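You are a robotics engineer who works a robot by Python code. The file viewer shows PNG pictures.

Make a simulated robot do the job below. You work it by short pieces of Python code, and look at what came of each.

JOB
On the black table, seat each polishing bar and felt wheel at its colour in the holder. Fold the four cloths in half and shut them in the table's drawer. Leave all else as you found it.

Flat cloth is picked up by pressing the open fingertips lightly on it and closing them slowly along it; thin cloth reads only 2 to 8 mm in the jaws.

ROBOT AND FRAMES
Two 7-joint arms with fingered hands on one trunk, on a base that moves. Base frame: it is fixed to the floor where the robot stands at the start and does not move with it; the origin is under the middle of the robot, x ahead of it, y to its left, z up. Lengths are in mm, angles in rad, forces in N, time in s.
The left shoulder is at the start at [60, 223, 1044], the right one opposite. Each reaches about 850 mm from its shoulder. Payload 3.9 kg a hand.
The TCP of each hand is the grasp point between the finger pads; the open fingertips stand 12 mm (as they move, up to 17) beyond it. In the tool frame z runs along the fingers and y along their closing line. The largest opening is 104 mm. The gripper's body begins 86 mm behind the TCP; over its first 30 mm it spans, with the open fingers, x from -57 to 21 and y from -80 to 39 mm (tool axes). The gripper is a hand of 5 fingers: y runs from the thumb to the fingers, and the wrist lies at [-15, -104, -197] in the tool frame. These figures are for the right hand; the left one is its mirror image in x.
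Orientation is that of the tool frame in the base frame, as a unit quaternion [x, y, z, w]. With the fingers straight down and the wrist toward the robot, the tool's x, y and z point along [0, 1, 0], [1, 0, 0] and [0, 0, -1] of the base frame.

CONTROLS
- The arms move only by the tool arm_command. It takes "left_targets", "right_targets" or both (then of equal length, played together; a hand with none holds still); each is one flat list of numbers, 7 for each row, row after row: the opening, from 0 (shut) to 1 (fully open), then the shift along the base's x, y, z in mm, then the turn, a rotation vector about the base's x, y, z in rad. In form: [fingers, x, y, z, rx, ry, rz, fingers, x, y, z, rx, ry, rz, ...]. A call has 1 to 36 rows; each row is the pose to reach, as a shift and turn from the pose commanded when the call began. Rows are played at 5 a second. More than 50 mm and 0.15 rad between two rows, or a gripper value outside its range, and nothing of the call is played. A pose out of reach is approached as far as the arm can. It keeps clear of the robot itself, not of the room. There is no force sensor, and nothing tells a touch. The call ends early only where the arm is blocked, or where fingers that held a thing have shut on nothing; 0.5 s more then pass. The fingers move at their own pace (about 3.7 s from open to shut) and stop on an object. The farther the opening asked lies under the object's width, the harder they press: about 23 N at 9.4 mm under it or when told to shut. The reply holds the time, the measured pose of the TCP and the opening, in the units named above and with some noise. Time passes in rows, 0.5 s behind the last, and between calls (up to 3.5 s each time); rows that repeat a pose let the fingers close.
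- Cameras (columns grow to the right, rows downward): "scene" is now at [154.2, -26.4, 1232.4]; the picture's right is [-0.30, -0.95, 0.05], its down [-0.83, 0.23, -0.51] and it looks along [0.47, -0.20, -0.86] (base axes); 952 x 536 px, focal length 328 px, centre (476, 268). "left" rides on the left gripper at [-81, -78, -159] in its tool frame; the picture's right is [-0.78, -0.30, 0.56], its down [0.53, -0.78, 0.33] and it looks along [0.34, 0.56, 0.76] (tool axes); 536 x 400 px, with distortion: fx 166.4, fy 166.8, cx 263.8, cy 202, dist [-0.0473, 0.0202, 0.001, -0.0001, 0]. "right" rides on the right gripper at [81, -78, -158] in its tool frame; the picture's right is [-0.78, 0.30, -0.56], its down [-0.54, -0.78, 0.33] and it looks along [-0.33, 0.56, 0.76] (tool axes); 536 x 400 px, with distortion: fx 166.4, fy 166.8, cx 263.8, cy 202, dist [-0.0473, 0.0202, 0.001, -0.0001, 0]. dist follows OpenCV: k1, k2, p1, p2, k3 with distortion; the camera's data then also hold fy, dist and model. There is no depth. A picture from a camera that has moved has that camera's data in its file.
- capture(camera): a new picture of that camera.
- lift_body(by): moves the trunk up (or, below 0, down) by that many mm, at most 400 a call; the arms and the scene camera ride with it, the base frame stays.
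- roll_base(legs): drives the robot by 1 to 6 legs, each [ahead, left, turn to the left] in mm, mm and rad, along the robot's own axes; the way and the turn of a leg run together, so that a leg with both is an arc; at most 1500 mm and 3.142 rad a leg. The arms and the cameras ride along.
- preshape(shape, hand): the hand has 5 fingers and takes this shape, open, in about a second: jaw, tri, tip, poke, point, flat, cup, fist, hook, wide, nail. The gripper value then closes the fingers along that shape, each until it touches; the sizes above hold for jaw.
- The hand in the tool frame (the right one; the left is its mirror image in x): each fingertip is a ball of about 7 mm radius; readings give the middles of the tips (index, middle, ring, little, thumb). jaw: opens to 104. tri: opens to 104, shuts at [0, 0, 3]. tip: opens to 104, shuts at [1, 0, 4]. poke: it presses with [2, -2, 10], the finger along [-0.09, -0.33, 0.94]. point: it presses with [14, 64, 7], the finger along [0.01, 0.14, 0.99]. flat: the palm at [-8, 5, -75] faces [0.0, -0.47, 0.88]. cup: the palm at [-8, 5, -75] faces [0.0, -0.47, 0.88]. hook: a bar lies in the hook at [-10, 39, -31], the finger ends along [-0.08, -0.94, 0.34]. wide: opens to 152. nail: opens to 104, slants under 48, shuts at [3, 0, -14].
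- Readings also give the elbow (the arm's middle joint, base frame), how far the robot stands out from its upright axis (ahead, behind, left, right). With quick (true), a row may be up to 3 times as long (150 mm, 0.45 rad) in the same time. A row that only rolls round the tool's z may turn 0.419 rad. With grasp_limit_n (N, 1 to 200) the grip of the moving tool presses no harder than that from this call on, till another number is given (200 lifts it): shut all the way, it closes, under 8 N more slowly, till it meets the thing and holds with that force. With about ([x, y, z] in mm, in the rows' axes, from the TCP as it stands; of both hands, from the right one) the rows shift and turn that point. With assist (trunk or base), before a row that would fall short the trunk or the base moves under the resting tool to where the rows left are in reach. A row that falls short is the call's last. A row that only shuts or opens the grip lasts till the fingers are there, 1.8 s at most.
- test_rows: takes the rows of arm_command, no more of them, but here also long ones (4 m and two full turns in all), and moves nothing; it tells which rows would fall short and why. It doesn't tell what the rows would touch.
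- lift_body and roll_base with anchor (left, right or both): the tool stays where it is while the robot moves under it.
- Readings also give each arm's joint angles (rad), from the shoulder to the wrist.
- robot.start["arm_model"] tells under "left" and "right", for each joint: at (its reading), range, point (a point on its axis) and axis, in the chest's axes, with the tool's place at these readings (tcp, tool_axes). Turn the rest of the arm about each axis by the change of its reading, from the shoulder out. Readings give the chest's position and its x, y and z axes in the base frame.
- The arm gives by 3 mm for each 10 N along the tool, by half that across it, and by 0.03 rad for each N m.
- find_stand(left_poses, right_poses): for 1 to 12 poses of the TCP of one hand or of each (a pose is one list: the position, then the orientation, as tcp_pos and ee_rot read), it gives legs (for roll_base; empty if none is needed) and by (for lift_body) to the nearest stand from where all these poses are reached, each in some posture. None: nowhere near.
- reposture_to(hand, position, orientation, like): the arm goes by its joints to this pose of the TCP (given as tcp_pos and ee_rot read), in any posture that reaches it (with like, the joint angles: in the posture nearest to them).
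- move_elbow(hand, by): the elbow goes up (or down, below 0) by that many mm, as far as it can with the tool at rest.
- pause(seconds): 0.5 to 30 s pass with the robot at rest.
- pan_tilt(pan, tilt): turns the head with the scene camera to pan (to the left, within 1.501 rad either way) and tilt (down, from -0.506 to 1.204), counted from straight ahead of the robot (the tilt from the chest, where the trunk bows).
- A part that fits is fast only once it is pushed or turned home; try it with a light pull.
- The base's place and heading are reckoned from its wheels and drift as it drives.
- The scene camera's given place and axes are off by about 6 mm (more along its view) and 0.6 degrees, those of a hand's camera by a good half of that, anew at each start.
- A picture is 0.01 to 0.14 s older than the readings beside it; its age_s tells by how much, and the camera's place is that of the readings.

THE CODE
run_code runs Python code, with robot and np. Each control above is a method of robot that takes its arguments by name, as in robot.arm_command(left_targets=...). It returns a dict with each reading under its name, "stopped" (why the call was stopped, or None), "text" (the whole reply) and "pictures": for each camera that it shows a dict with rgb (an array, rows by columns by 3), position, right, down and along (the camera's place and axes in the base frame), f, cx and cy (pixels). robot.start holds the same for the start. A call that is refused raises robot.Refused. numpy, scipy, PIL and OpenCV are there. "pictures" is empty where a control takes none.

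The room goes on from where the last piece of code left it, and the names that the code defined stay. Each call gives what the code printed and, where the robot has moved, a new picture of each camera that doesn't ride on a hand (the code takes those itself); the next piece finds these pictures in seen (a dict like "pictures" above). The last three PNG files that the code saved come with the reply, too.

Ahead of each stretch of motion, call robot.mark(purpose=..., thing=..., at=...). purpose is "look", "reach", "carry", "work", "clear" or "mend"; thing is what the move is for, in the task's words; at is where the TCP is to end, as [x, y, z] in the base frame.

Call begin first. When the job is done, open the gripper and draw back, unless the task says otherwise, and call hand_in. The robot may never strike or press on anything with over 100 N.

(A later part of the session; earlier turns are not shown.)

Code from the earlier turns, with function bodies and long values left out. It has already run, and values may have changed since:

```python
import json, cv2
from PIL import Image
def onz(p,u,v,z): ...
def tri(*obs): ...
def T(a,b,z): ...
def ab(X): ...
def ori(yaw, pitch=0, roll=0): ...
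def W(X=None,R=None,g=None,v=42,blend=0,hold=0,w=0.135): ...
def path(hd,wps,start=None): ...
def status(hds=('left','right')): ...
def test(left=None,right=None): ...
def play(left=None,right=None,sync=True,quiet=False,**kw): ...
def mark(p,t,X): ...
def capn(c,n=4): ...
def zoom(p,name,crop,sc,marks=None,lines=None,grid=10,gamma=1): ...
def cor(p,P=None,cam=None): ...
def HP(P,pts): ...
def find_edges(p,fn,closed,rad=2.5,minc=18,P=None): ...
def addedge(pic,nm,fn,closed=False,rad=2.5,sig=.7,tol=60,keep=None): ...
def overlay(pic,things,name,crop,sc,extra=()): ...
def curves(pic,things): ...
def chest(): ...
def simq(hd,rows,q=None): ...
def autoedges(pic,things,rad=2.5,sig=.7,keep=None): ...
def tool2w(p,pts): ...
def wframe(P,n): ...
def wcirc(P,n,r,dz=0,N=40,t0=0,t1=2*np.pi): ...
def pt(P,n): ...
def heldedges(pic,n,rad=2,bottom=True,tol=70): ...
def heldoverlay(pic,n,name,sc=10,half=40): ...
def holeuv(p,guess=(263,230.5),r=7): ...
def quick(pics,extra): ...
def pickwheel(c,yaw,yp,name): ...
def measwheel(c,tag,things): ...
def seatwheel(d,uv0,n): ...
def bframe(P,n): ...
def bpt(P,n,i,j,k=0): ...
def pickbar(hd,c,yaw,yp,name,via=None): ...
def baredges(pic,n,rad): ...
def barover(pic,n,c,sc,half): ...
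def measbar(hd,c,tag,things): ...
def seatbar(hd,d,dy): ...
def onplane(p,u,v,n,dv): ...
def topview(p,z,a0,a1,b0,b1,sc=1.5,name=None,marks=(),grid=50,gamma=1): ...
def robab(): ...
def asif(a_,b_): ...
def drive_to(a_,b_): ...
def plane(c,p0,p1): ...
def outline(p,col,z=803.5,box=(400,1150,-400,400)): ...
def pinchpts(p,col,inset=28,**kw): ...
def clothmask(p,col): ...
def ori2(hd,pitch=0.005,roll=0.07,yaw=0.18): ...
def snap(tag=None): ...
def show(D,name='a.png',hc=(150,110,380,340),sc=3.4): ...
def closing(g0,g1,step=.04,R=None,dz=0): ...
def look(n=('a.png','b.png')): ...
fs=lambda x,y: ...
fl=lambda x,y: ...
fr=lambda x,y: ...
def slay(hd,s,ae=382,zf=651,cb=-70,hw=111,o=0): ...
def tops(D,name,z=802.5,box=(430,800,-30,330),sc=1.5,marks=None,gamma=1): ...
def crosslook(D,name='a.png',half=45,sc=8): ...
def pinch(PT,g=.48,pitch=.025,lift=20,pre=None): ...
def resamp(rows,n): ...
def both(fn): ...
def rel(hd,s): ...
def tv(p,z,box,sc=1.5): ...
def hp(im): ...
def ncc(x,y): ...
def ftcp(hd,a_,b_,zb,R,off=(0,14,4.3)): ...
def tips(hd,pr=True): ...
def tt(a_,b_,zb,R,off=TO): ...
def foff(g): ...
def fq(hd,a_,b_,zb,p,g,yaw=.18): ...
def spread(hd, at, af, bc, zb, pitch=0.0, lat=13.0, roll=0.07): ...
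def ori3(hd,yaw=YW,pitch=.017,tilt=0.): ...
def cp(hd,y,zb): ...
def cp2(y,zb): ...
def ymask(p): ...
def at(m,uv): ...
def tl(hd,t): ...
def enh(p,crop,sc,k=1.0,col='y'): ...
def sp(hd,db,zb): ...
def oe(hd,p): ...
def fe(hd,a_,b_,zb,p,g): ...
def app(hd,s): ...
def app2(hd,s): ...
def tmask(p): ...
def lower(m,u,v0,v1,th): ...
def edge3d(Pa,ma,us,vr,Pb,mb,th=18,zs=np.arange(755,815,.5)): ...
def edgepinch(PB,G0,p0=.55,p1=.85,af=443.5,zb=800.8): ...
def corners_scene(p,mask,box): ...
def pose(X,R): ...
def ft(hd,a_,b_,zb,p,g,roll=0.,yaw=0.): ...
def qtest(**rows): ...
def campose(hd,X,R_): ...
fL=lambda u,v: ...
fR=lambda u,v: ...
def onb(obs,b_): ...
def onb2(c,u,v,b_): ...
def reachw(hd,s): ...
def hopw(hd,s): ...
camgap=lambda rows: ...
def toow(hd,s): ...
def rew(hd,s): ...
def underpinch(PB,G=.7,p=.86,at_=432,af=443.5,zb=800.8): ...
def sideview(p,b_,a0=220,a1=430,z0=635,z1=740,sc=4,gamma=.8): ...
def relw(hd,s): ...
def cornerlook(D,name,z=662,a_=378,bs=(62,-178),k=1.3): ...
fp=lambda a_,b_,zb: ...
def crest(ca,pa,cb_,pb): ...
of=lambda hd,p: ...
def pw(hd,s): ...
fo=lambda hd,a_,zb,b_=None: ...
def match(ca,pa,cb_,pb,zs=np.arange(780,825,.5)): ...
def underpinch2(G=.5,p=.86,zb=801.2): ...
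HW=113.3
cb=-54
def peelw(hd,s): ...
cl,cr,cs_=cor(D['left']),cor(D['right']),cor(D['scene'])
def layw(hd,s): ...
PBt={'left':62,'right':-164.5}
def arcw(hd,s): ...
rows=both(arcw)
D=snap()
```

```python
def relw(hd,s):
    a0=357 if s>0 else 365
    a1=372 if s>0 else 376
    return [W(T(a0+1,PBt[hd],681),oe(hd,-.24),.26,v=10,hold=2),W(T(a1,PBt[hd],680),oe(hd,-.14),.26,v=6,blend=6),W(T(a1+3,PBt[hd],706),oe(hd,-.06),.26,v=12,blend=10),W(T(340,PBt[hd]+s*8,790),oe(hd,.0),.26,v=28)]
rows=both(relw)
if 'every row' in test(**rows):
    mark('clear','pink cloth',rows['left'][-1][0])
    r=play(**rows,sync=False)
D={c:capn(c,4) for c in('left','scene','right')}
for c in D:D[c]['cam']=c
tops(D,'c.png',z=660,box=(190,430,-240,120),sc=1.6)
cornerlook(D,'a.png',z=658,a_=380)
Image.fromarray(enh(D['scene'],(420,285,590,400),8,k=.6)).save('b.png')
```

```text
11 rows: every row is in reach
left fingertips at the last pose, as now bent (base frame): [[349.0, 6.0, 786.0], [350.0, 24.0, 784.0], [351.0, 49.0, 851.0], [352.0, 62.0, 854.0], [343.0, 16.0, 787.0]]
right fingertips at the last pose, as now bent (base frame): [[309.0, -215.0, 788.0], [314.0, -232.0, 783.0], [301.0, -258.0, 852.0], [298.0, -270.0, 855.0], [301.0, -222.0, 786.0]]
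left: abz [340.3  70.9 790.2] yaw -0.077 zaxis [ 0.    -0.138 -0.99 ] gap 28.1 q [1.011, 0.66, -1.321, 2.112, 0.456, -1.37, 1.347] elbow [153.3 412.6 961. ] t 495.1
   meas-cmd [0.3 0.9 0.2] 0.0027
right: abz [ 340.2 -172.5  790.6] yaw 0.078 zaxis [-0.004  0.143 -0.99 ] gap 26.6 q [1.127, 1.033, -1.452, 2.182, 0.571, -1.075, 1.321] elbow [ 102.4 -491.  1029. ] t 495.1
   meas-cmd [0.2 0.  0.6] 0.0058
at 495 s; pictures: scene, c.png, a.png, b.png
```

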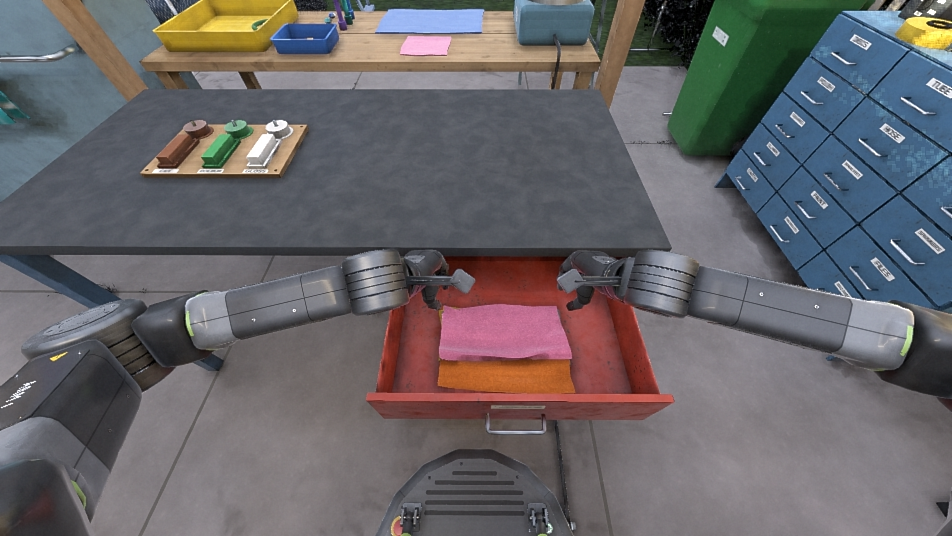

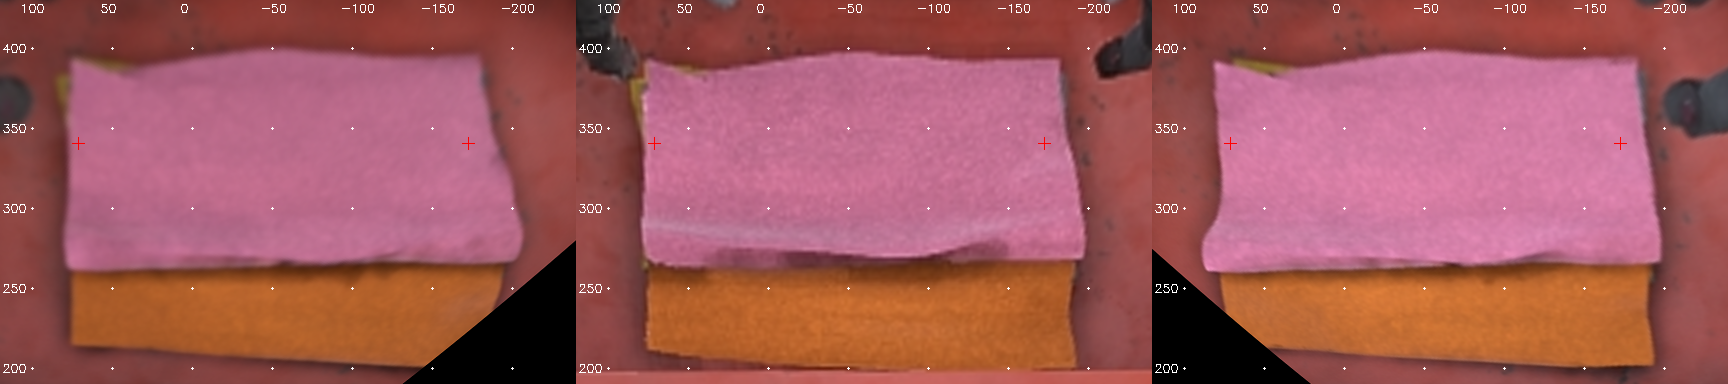

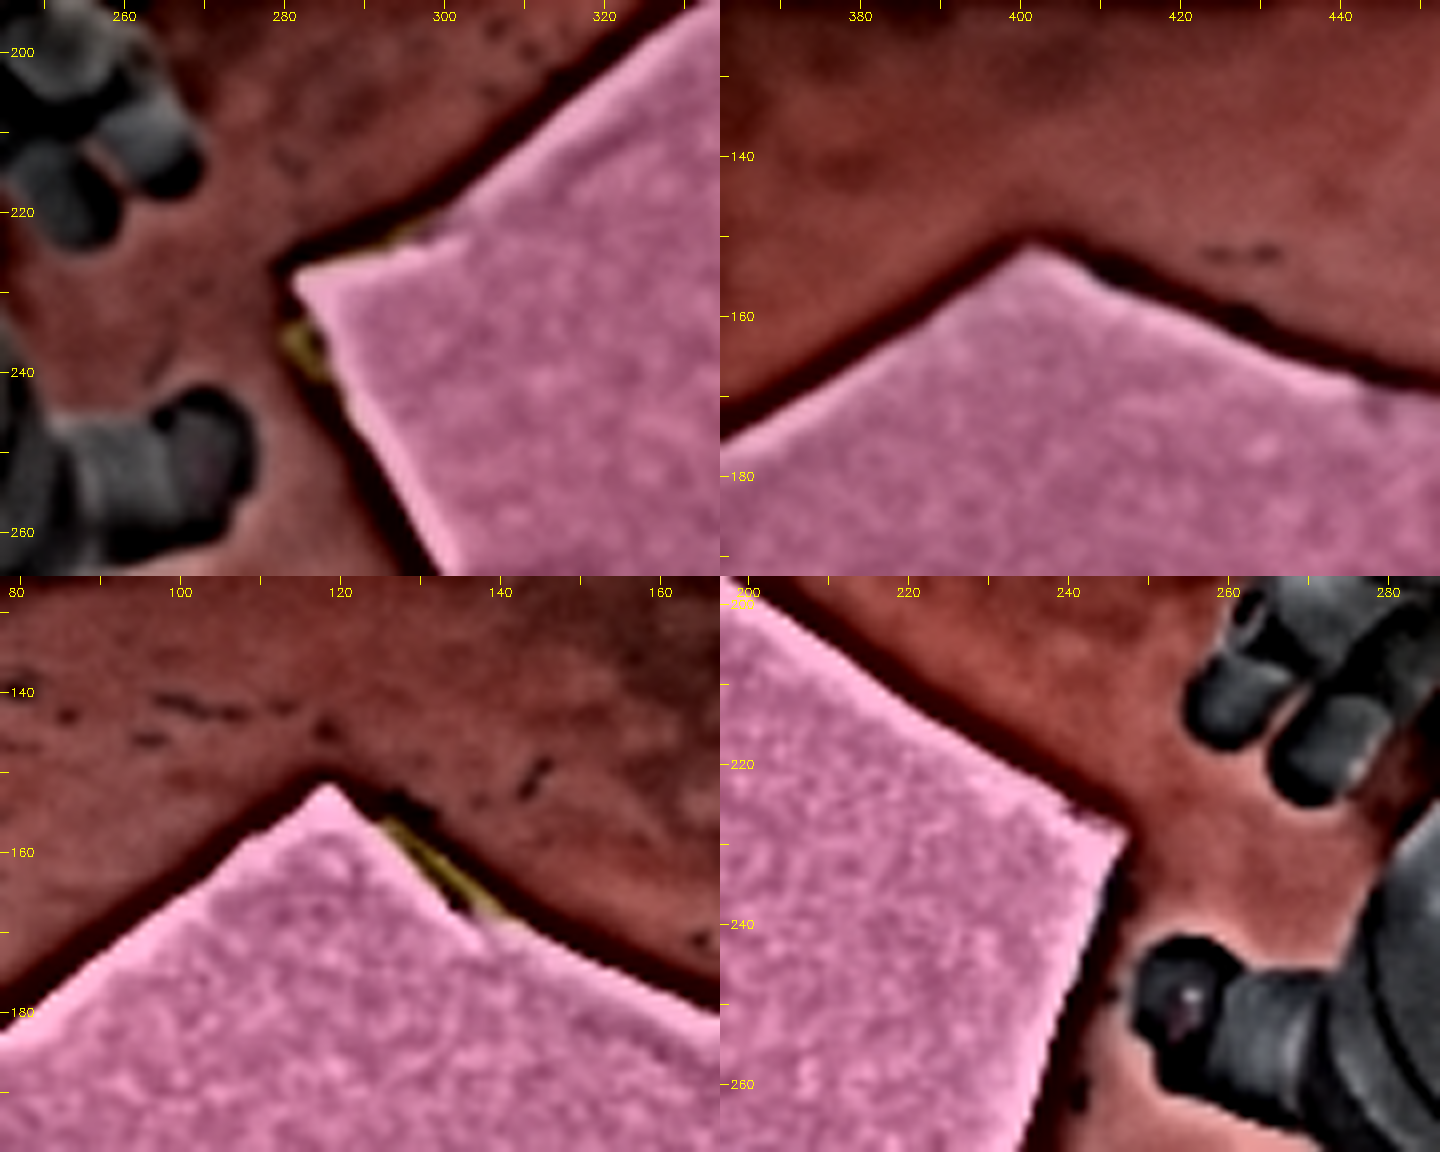

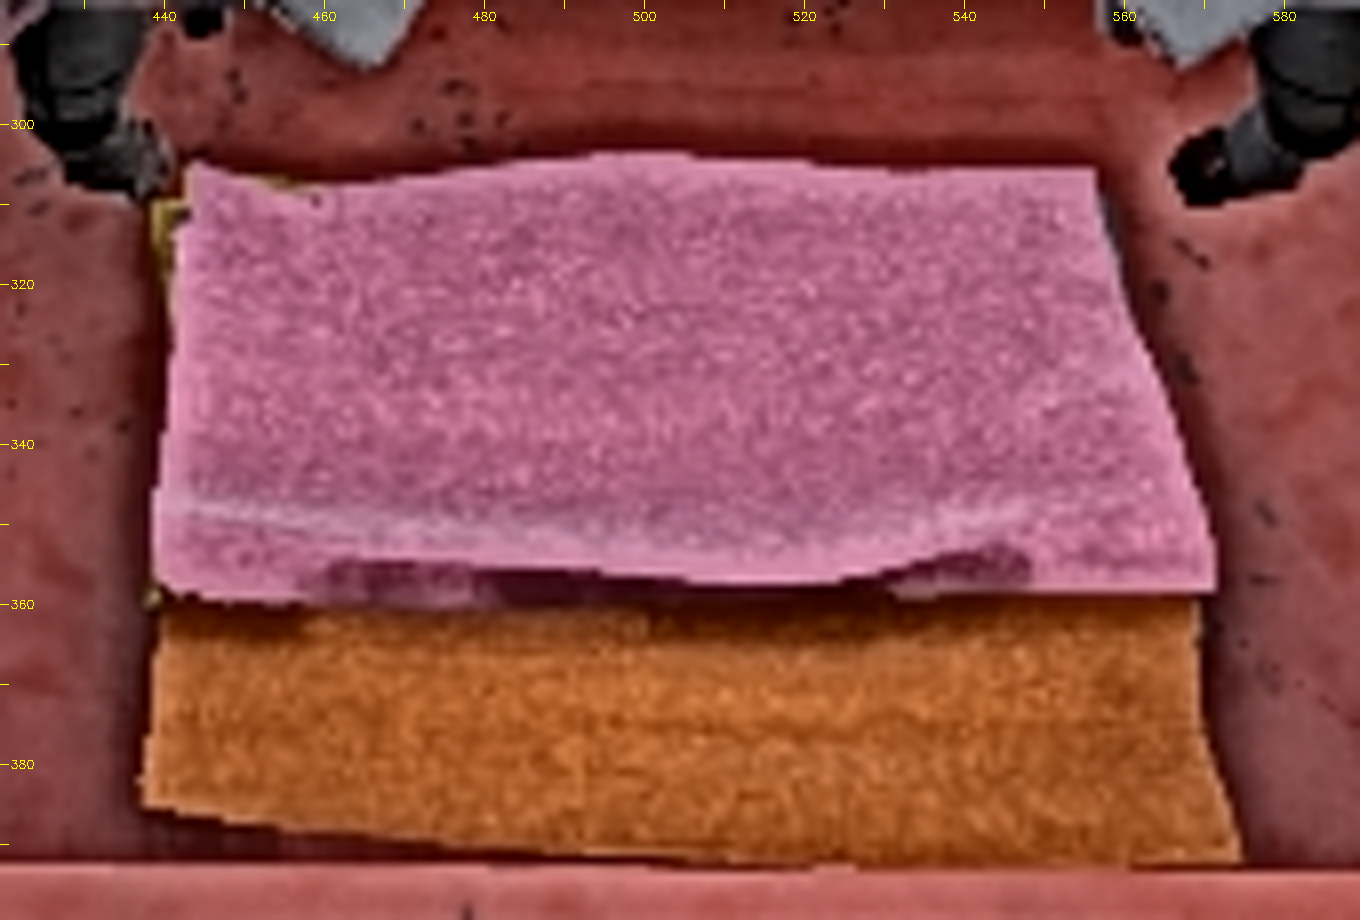

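```python
Rs=ori(.2,1.1,0)
def shutw(sh=0):
    return [W(T(175+sh,-140,828),ori(.15,.4,0),0,v=34,blend=25),W(T(112+sh,-100,795),ori(.2,.8,0),0,v=30,blend=20),W(T(112+sh,-78,722),Rs,0,v=26,blend=14),W(T(133+sh,-76,718),Rs,0,v=14)]
pushw=lambda sh=0:[W(T(150+sh,-76,718),v=9,blend=4),W(T(405+sh,-76,718),v=27,blend=4),W(T(430+sh,-76,718),v=10)]
sh=120
test(right=path('right',shutw(sh)+pushw(sh)))
cs_=cor(D['scene']);print('panel top edge',ab(onz(cs_,520,403,770)),ab(onz(cs_,520,394.5,770)))
zoom(D['scene'],'a.png',(440,385,600,445),10)
```

```text
25 rows: every row is in reach
right fingertips at the last pose, as now bent (base frame): [[544.0, -153.0, 735.0], [545.0, -170.0, 735.0], [480.0, -190.0, 737.0], [474.0, -202.0, 739.0], [524.0, -163.0, 697.0]]
panel top edge [152.5 -70.9 770. ] [165.6 -71.8 770. ]
at 495 s; pictures: scene, a.png
```

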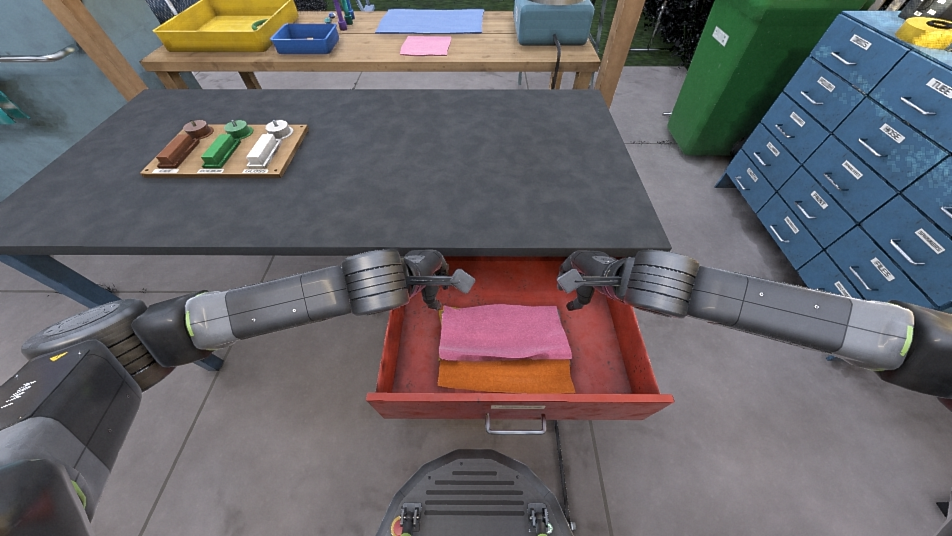

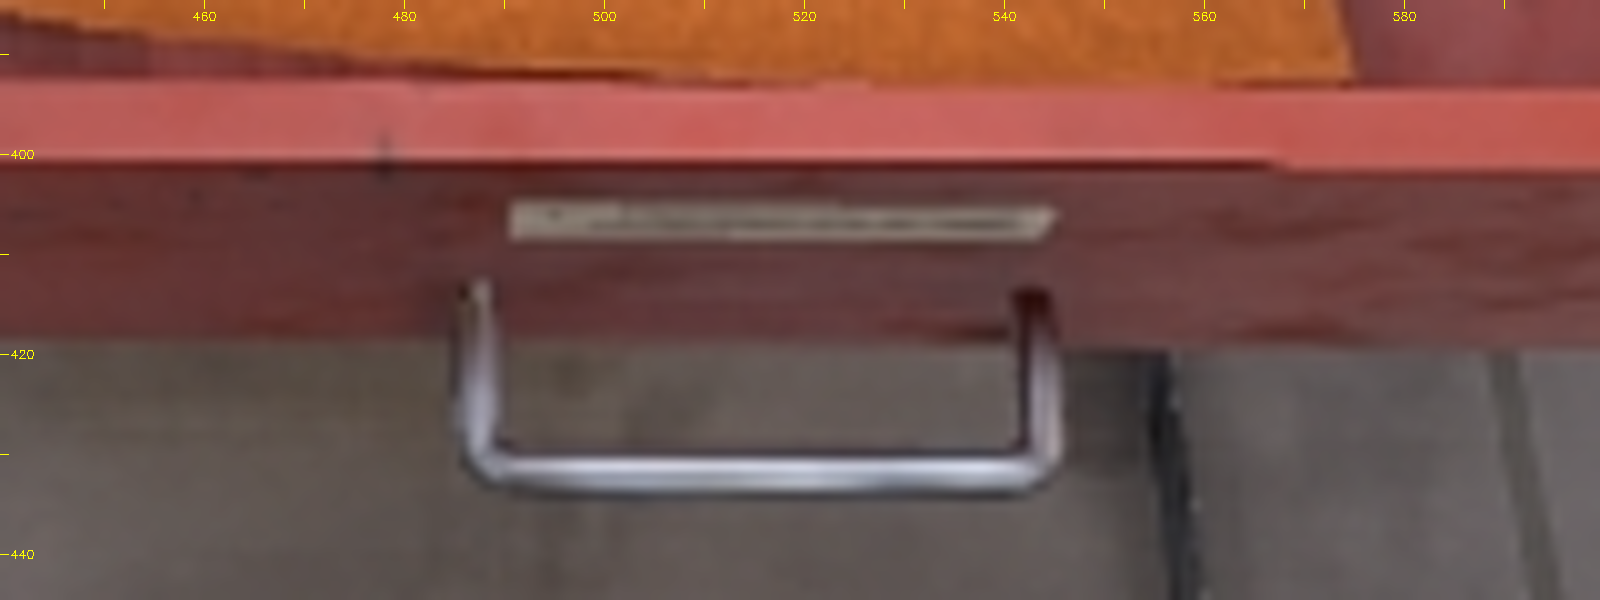

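```python
mark('reach','drawer',T(133,-76,718))
r=drive_to(-216,1);status()
rr=path('right',shutw())
ll=path('left',[W(T(215,120,850),None,1,v=30,blend=25),W(T(200,260,890),ori2('left',.1,.1,.1),1,v=30)])
n=max(len(rr),len(ll));ll=ll+[ll[-1]]*(n-len(ll));rr=rr+[rr[-1]]*(n-len(rr))
print(camgap({'left':ll,'right':rr}))
for X,R_,g in rr: print('tip',ab(X+R_@np.array([0,7,4])),'thumb',ab(X+R_@np.array([0,-20,3])),'cam',ab(X+R_@np.array([81,-78,-158])))
if 'every row' in test(left=ll,right=rr+path('right',pushw(),start=rr[-1])):
    r=play(left=ll,right=rr,sync=False)
tips('right')
D=snap()
Image.fromarray(np.hstack([cv2.resize(D[c]['rgb'],None,fx=1.6,fy=1.6,interpolation=cv2.INTER_CUBIC) for c in('left','right')])).save('b.png')
```

```text
None [-214.9   -3.8    0. ] [-212.8, 30.4, -0.154]
left: abz [221.8  69.8 789.7] yaw -0.080 zaxis [-0.002 -0.137 -0.991] gap 28.1 q [1.009, 0.66, -1.323, 2.11, 0.457, -1.37, 1.347] elbow [ 35.1 410.8 961. ] t 497.1
right: abz [ 221.8 -173.8  790.3] yaw 0.077 zaxis [ 0.001  0.136 -0.991] gap 26.6 q [1.126, 1.03, -1.454, 2.183, 0.562, -1.082, 1.321] elbow [ -16.  -491.8 1028. ] t 497.1
149.0350307430383
tip [ 214.9 -162.4  798.8] thumb [ 188.1 -165.   796.2] cam [ 103.  -107.9  955.4]
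tip [ 200.9 -152.   811.2] thumb [ 174.7 -155.1  805.5] cam [ 70.  -95.1 951.4]
tip [ 186.4 -141.6  820.1] thumb [ 161.1 -145.3  811.3] cam [ 38.7 -83.  941.7]
tip [ 168.6 -129.6  819.9] thumb [ 144.6 -133.5  808. ] cam [  6.2 -74.1 922.8]
tip [ 148.8 -117.   810.9] thumb [ 126.6 -120.9  796.1] cam [-25.9 -66.1 894.2]
tip [ 129.6 -104.5  801.2] thumb [ 109.3 -108.4  783.7] cam [-54.9 -58.1 863.3]
tip [119.8 -94.4 783.6] thumb [101.7 -98.1 763.9] cam [-70.9 -50.4 825.5]
tip [119.2 -87.3 761.1] thumb [103.  -90.6 739.7] cam [-74.6 -43.9 785.6]
tip [118.8 -80.4 738.5] thumb [104.8 -83.2 715.6] cam [-76.4 -37.3 745.6]
tip [126.9 -75.9 725. ] thumb [114.  -78.5 701.4] cam [-68.5 -32.9 722.8]
tip [139.6 -74.7 722.4] thumb [126.7 -77.3 698.8] cam [-55.8 -31.6 720.2]
25 rows: every row is in reach
left fingertips at the last pose, as now bent (base frame): [[257.0, 210.0, 889.0], [261.0, 227.0, 888.0], [234.0, 257.0, 941.0], [235.0, 268.0, 947.0], [218.0, 230.0, 885.0]]
right fingertips at the last pose, as now bent (base frame): [[425.0, -134.0, 735.0], [425.0, -151.0, 735.0], [361.0, -170.0, 736.0], [355.0, -183.0, 739.0], [405.0, -144.0, 697.0]]
left: abz [199.7 259.4 889.6] yaw -0.097 zaxis [ 0.099 -0.104 -0.99 ] gap 96.8 q [1.059, 1.361, -1.115, 2.363, 0.815, -1.042, 1.061] elbow [-109.5  541.5 1079. ] t 500.5
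   meas-cmd [-0.3 -0.6 -0.4] 0.0056
right: abz [132.1 -75.8 717.5] yaw 0.201 zaxis [ 0.875  0.173 -0.452] gap 0.0 q [0.51, 0.627, -1.82, 1.791, -1.48, -1.543, 2.04] elbow [ -68.7 -397.   865. ] t 500.5
   meas-cmd [-0.9  0.2 -0.5] 0.0047
right tool [[8.3, 3.3, 3.0], [-8.6, 2.6, 3.8], [0.4, -6.2, 2.5]] abz [[134.6, -66.8, 719.1], [138.3, -83.3, 718.1], [131.5, -75.5, 710.8]] err [-0.9  0.2 -0.5]
at 504 s; pictures: scene, b.png
```

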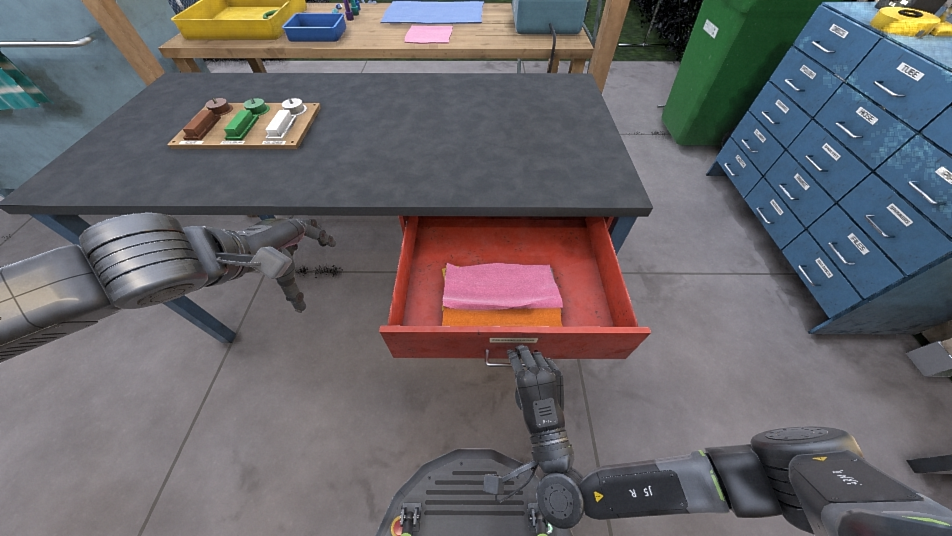

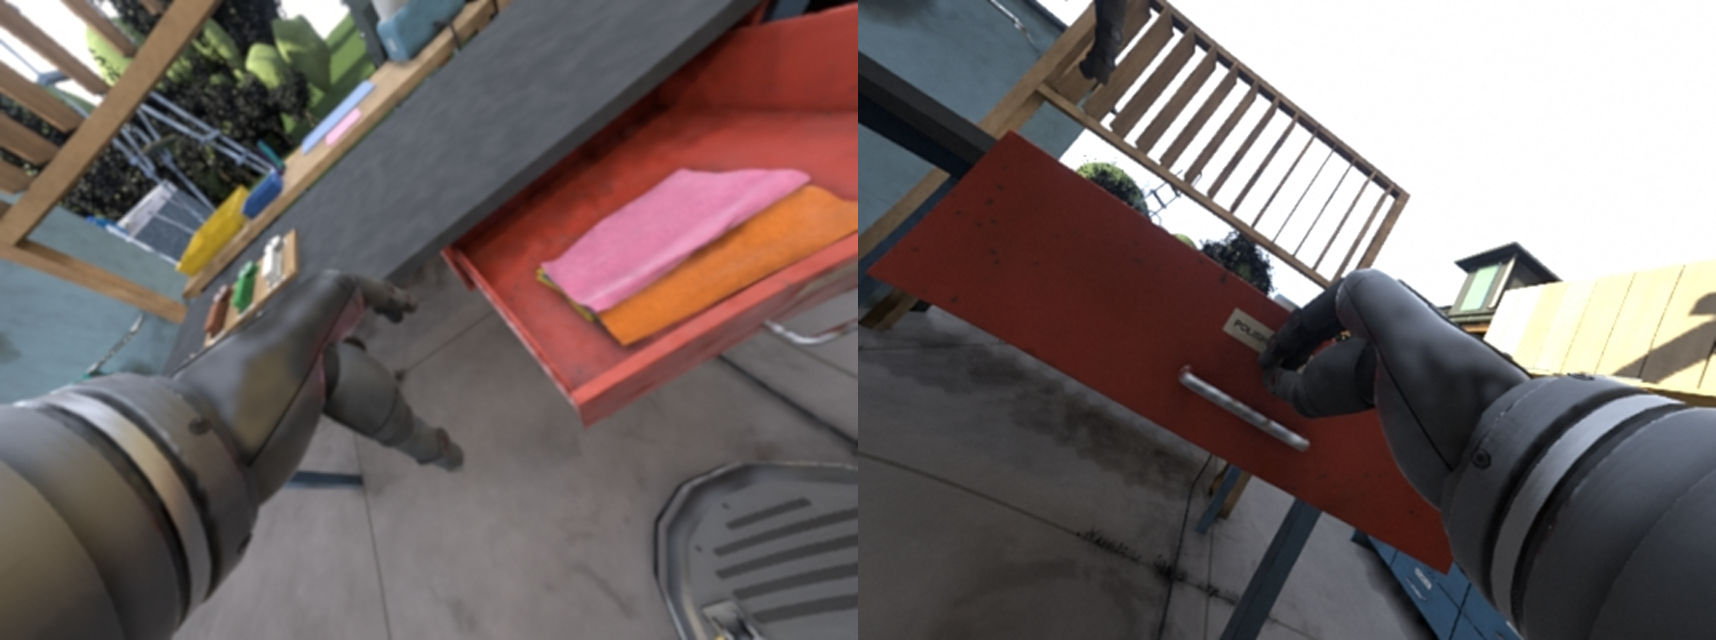

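```python
rr=path('right',[W(T(152,-76,718),v=8,blend=4),W(T(200,-76,718),v=17,blend=4),W(T(385,-76,718),v=26,blend=4),W(T(425,-76,718),v=14,blend=2),W(T(442,-76,718),v=6)])
if 'every row' in test(right=rr):
    mark('work','drawer',rr[-1][0])
    r=play(right=rr,sync=False)
tips('right')
D=snap()
Image.fromarray(np.hstack([cv2.resize(D[c]['rgb'],None,fx=1.6,fy=1.6,interpolation=cv2.INTER_CUBIC) for c in('left','right')])).save('b.png')
zoom(D['scene'],'a.png',(370,180,660,280),6,gamma=.7)
```

```text
19 rows: every row is in reach
right fingertips at the last pose, as now bent (base frame): [[429.0, -137.0, 719.0], [429.0, -154.0, 719.0], [368.0, -173.0, 740.0], [363.0, -185.0, 741.0], [423.0, -145.0, 711.0]]
right: abz [437.6 -73.7 717.9] yaw 0.209 zaxis [ 0.874  0.178 -0.452] gap 0.0 q [0.902, 0.309, -1.653, 0.956, -1.286, -1.016, 2.532] elbow [  51.5 -300.6  901. ] t 510.3
   meas-cmd [-4.4  2.3 -0.1] 0.0043
right tool [[8.4, 1.5, 3.7], [-8.5, -2.1, 2.4], [-0.2, -8.0, 2.1]] abz [[439.8, -64.7, 717.5], [440.5, -81.8, 715.0], [435.9, -74.3, 709.8]] err [-4.4  2.3 -0.1]
at 514 s; pictures: scene, b.png, a.png
```

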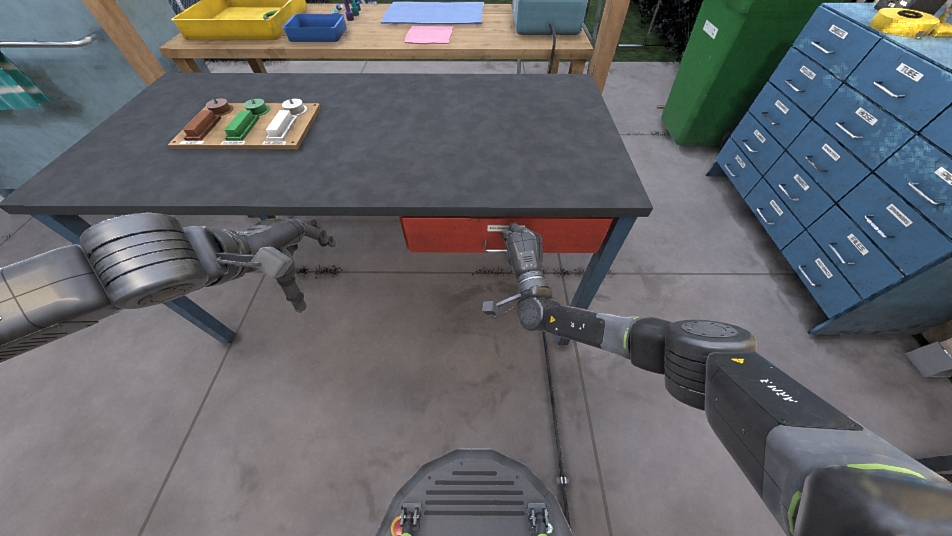

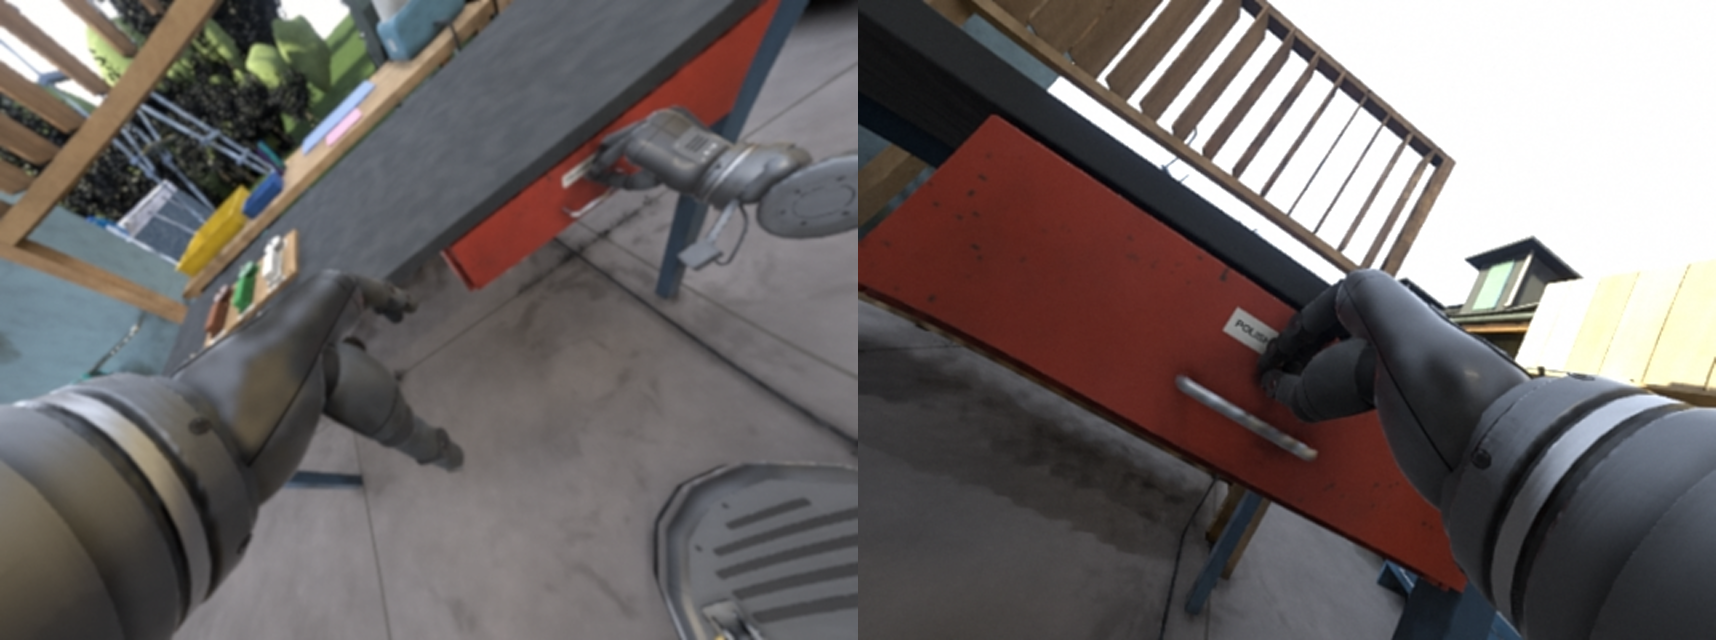

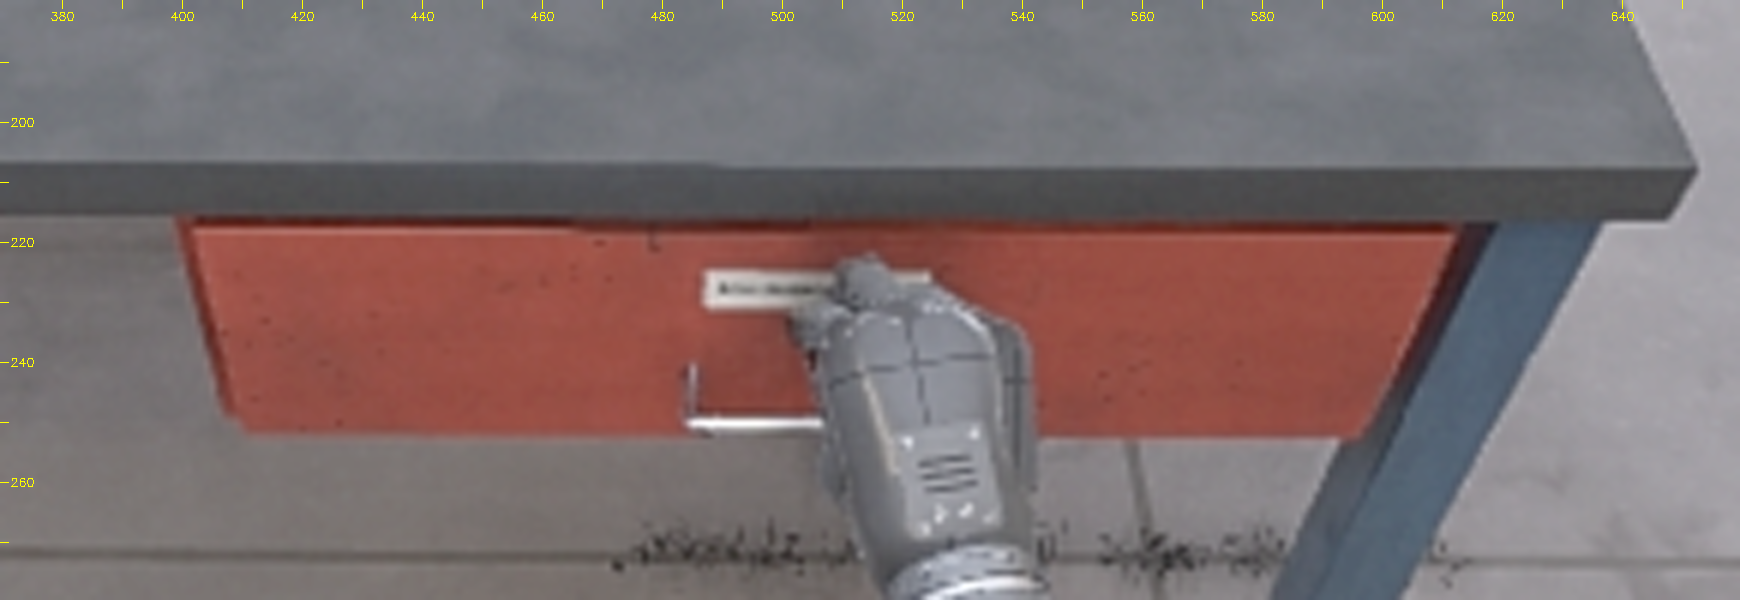

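```python
rr=path('right',[W(T(448,-76,718),v=3)])
r=play(right=rr,sync=False);tips('right')
```

```text
right: abz [443.3 -73.6 718.1] yaw 0.203 zaxis [ 0.874  0.177 -0.452] gap 0.0 q [0.908, 0.295, -1.651, 0.923, -1.292, -1.005, 2.552] elbow [  53.8 -296.2  902. ] t 516.2
   meas-cmd [-4.7  2.4  0.1] 0.0022
right tool [[8.4, 1.5, 3.7], [-10.2, -0.8, 1.4], [-0.2, -8.0, 2.1]] abz [[445.5, -64.6, 717.8], [446.2, -83.5, 716.8], [441.6, -74.2, 710.0]] err [-4.7  2.4  0.1]
at 517 s; pictures: scene
```

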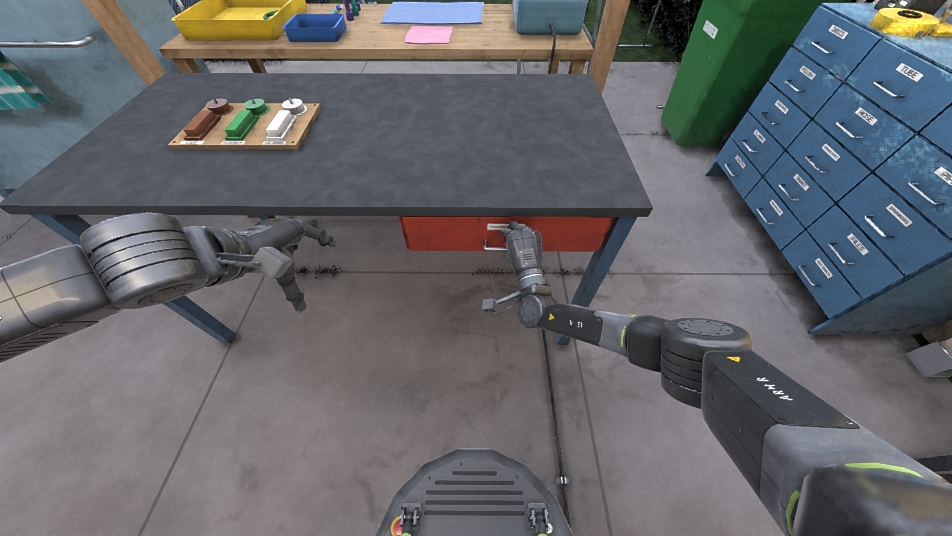

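```python
rr=path('right',[W(T(455,-76,718),v=3.5)])
r=play(right=rr,sync=False);tips('right')
p=capn('scene',4);p['cam']='scene'
zoom(p,'a.png',(370,190,660,270),6,gamma=.7)
```

```text
right: abz [445.  -72.9 719.5] yaw 0.203 zaxis [ 0.874  0.18  -0.452] gap 0.0 q [0.913, 0.286, -1.651, 0.904, -1.297, -0.997, 2.566] elbow [  55.4 -293.9  902. ] t 519.4
   meas-cmd [-10.    3.1   1.5] 0.0036
right tool [[7.8, -1.1, 2.3], [-9.3, -2.4, -0.7], [0.0, -9.9, 1.9]] abz [[444.9, -64.9, 717.5], [445.2, -82.3, 717.7], [442.2, -73.4, 709.8]] err [-10.    3.1   1.5]
at 522 s; pictures: scene, a.png
```

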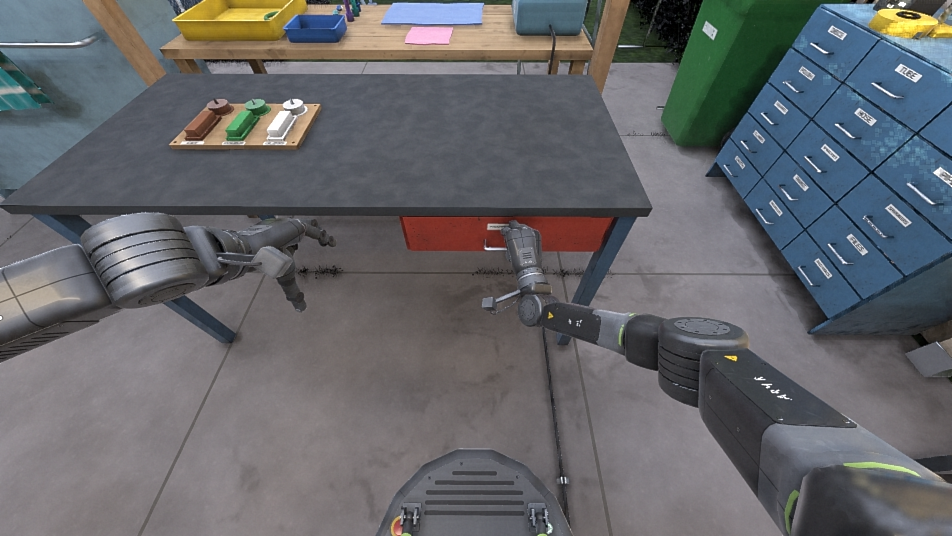

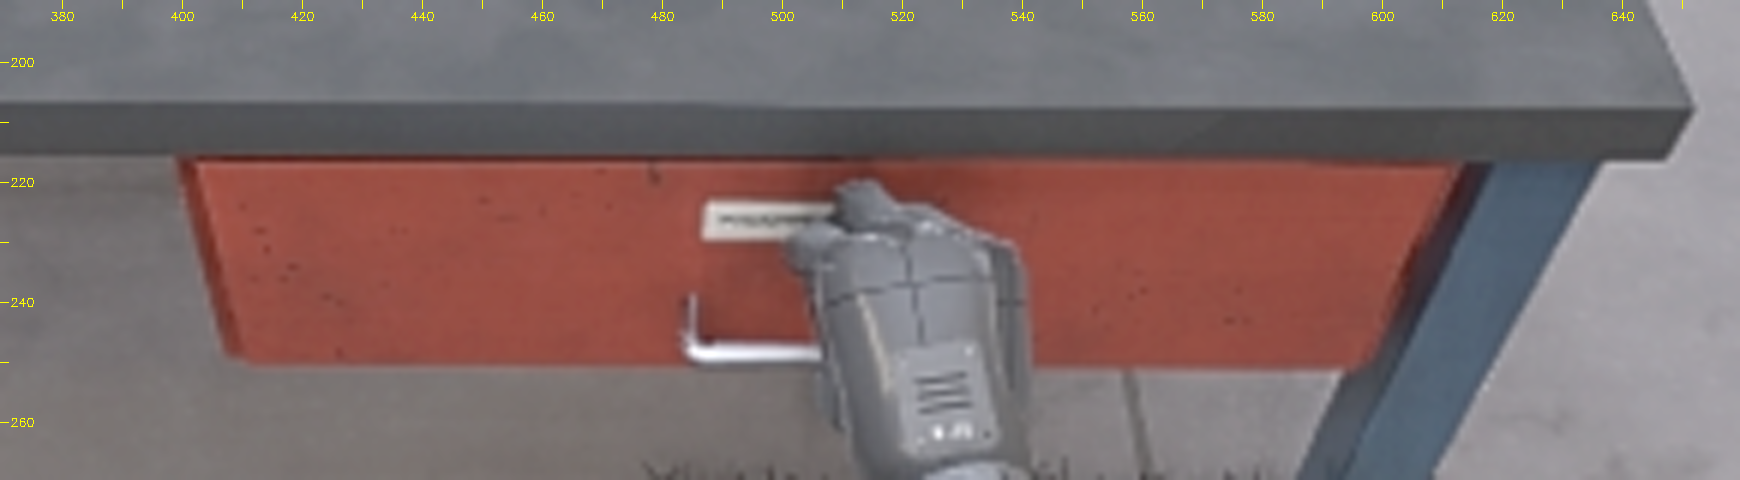

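```python
rr=path('right',[W(T(385,-82,722),None,0,v=22,blend=15),W(T(230,-215,830),ori2('right',.55,.1,.1),1,v=24)])
if 'every row' in test(right=rr):
    mark('clear','drawer',rr[-1][0])
    r=play(right=rr,sync=False)
p=capn('scene',8);p['cam']='scene'
zoom(p,'a.png',(160,90,330,160),10,gamma=.9)
zoom(p,'b.png',(370,190,660,270),6,gamma=.7)
s0_=robot.start['pictures']['scene'];Image.fromarray(s0_['rgb']).save('c.png')
```

```text
13 rows: every row is in reach
right fingertips at the last pose, as now bent (base frame): [[193.0, -241.0, 828.0], [190.0, -259.0, 828.0], [155.0, -274.0, 877.0], [151.0, -287.0, 881.0], [185.0, -248.0, 823.0]]
right: abz [ 229.9 -215.5  830.1] yaw 0.114 zaxis [ 0.524  0.1   -0.846] gap 98.6 q [1.011, 1.225, -1.611, 2.332, -0.377, -1.005, 1.737] elbow [ -73.9 -522.4 1041. ] t 527.3
   meas-cmd [-0.1 -0.5  0.1] 0.0046
at 532 s; pictures: scene, a.png, b.png, c.png
```

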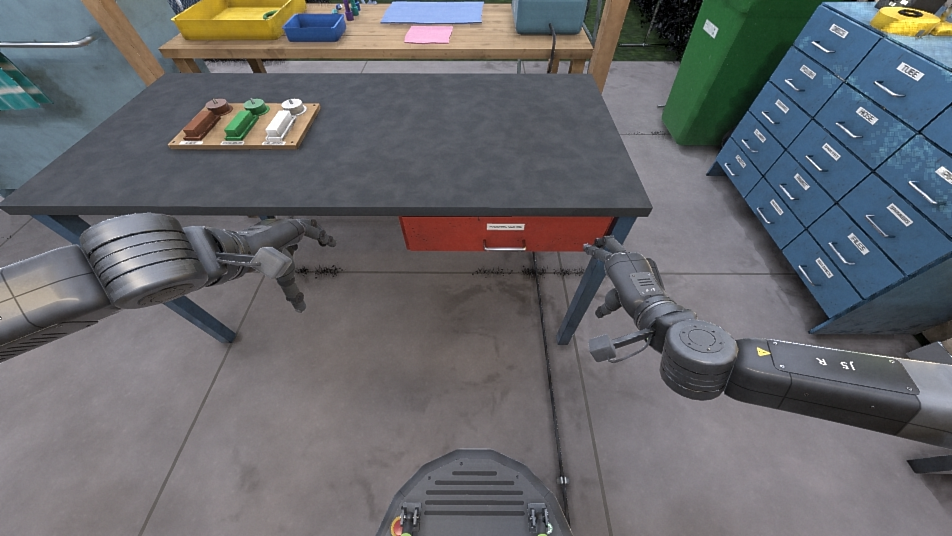

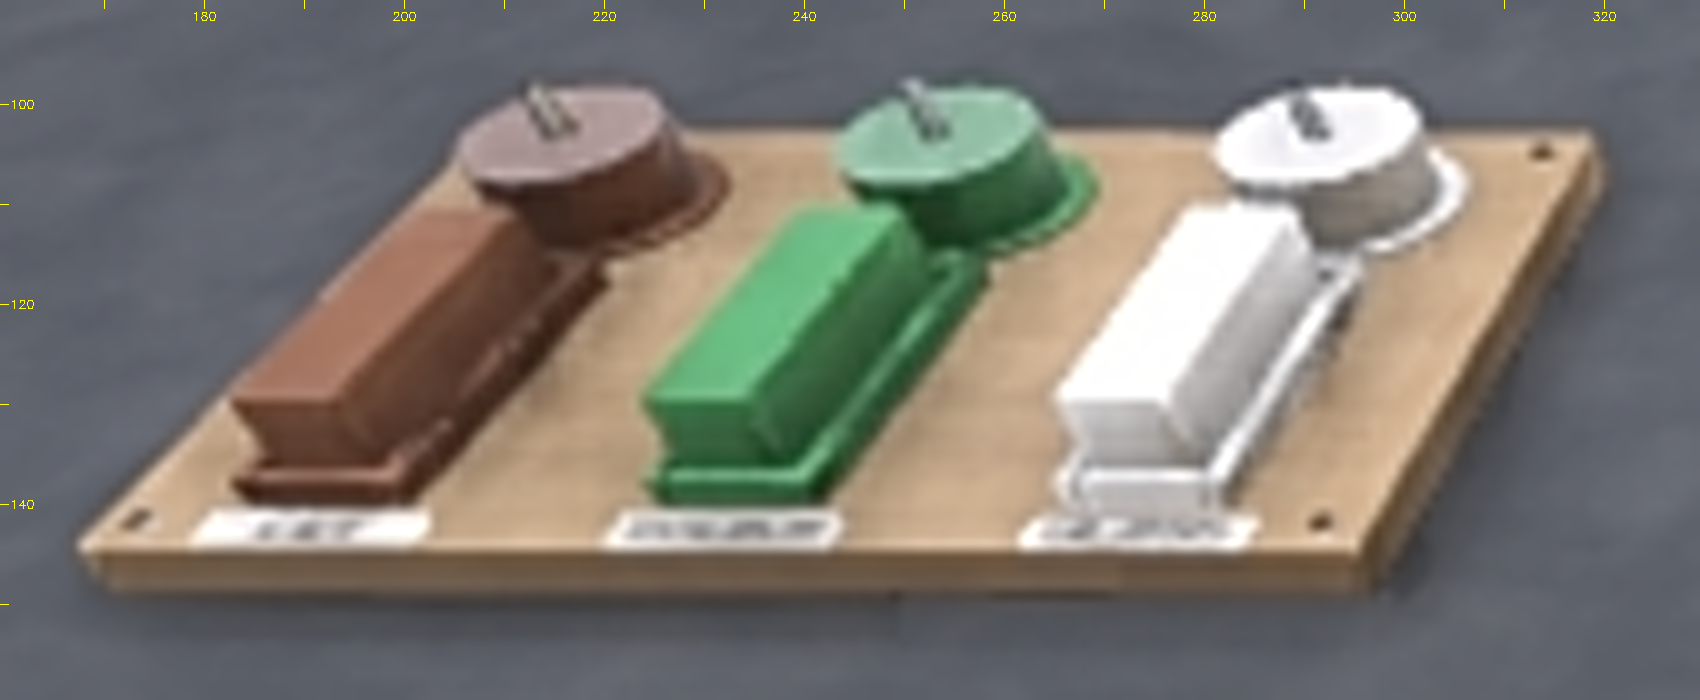

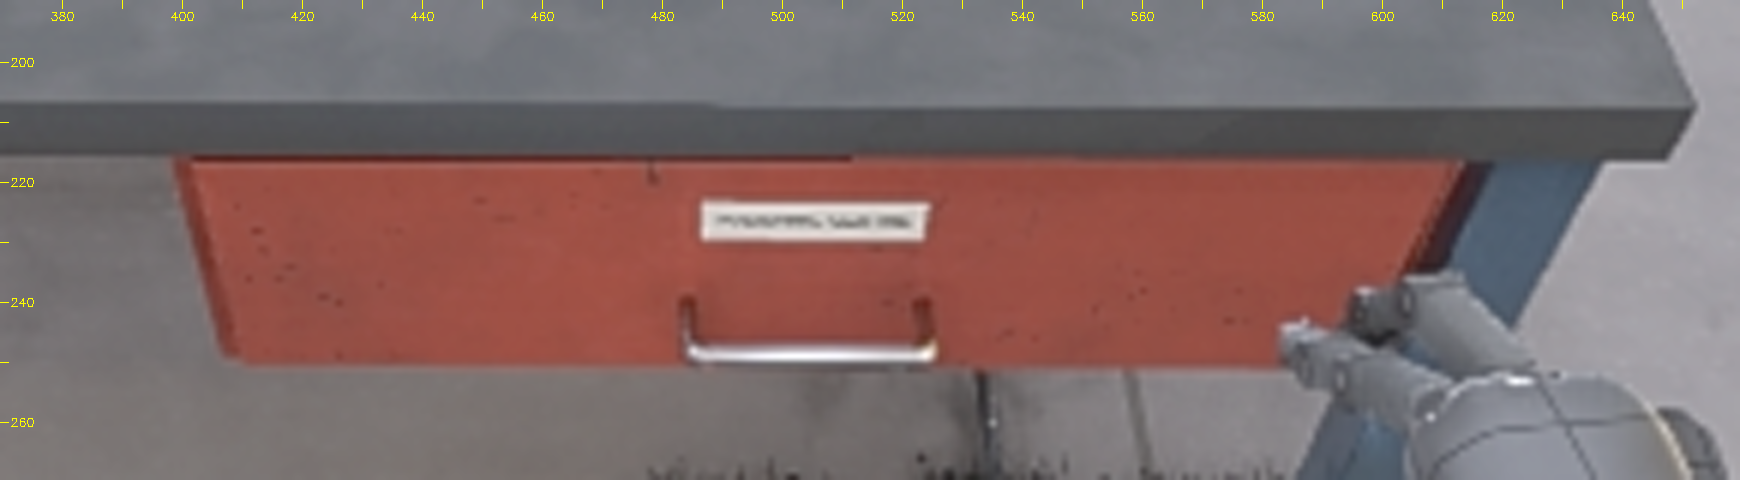

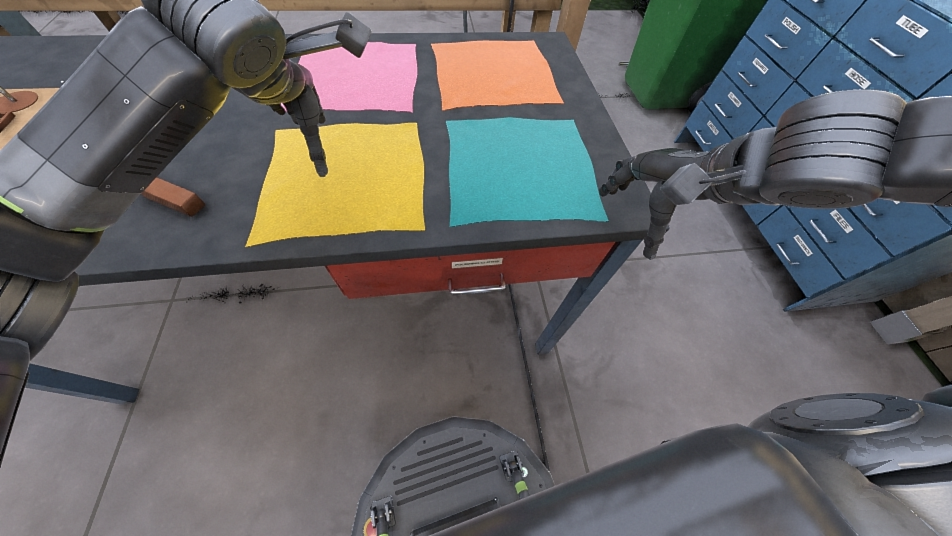

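Request:
hand_in()

```text
Handed in.
```

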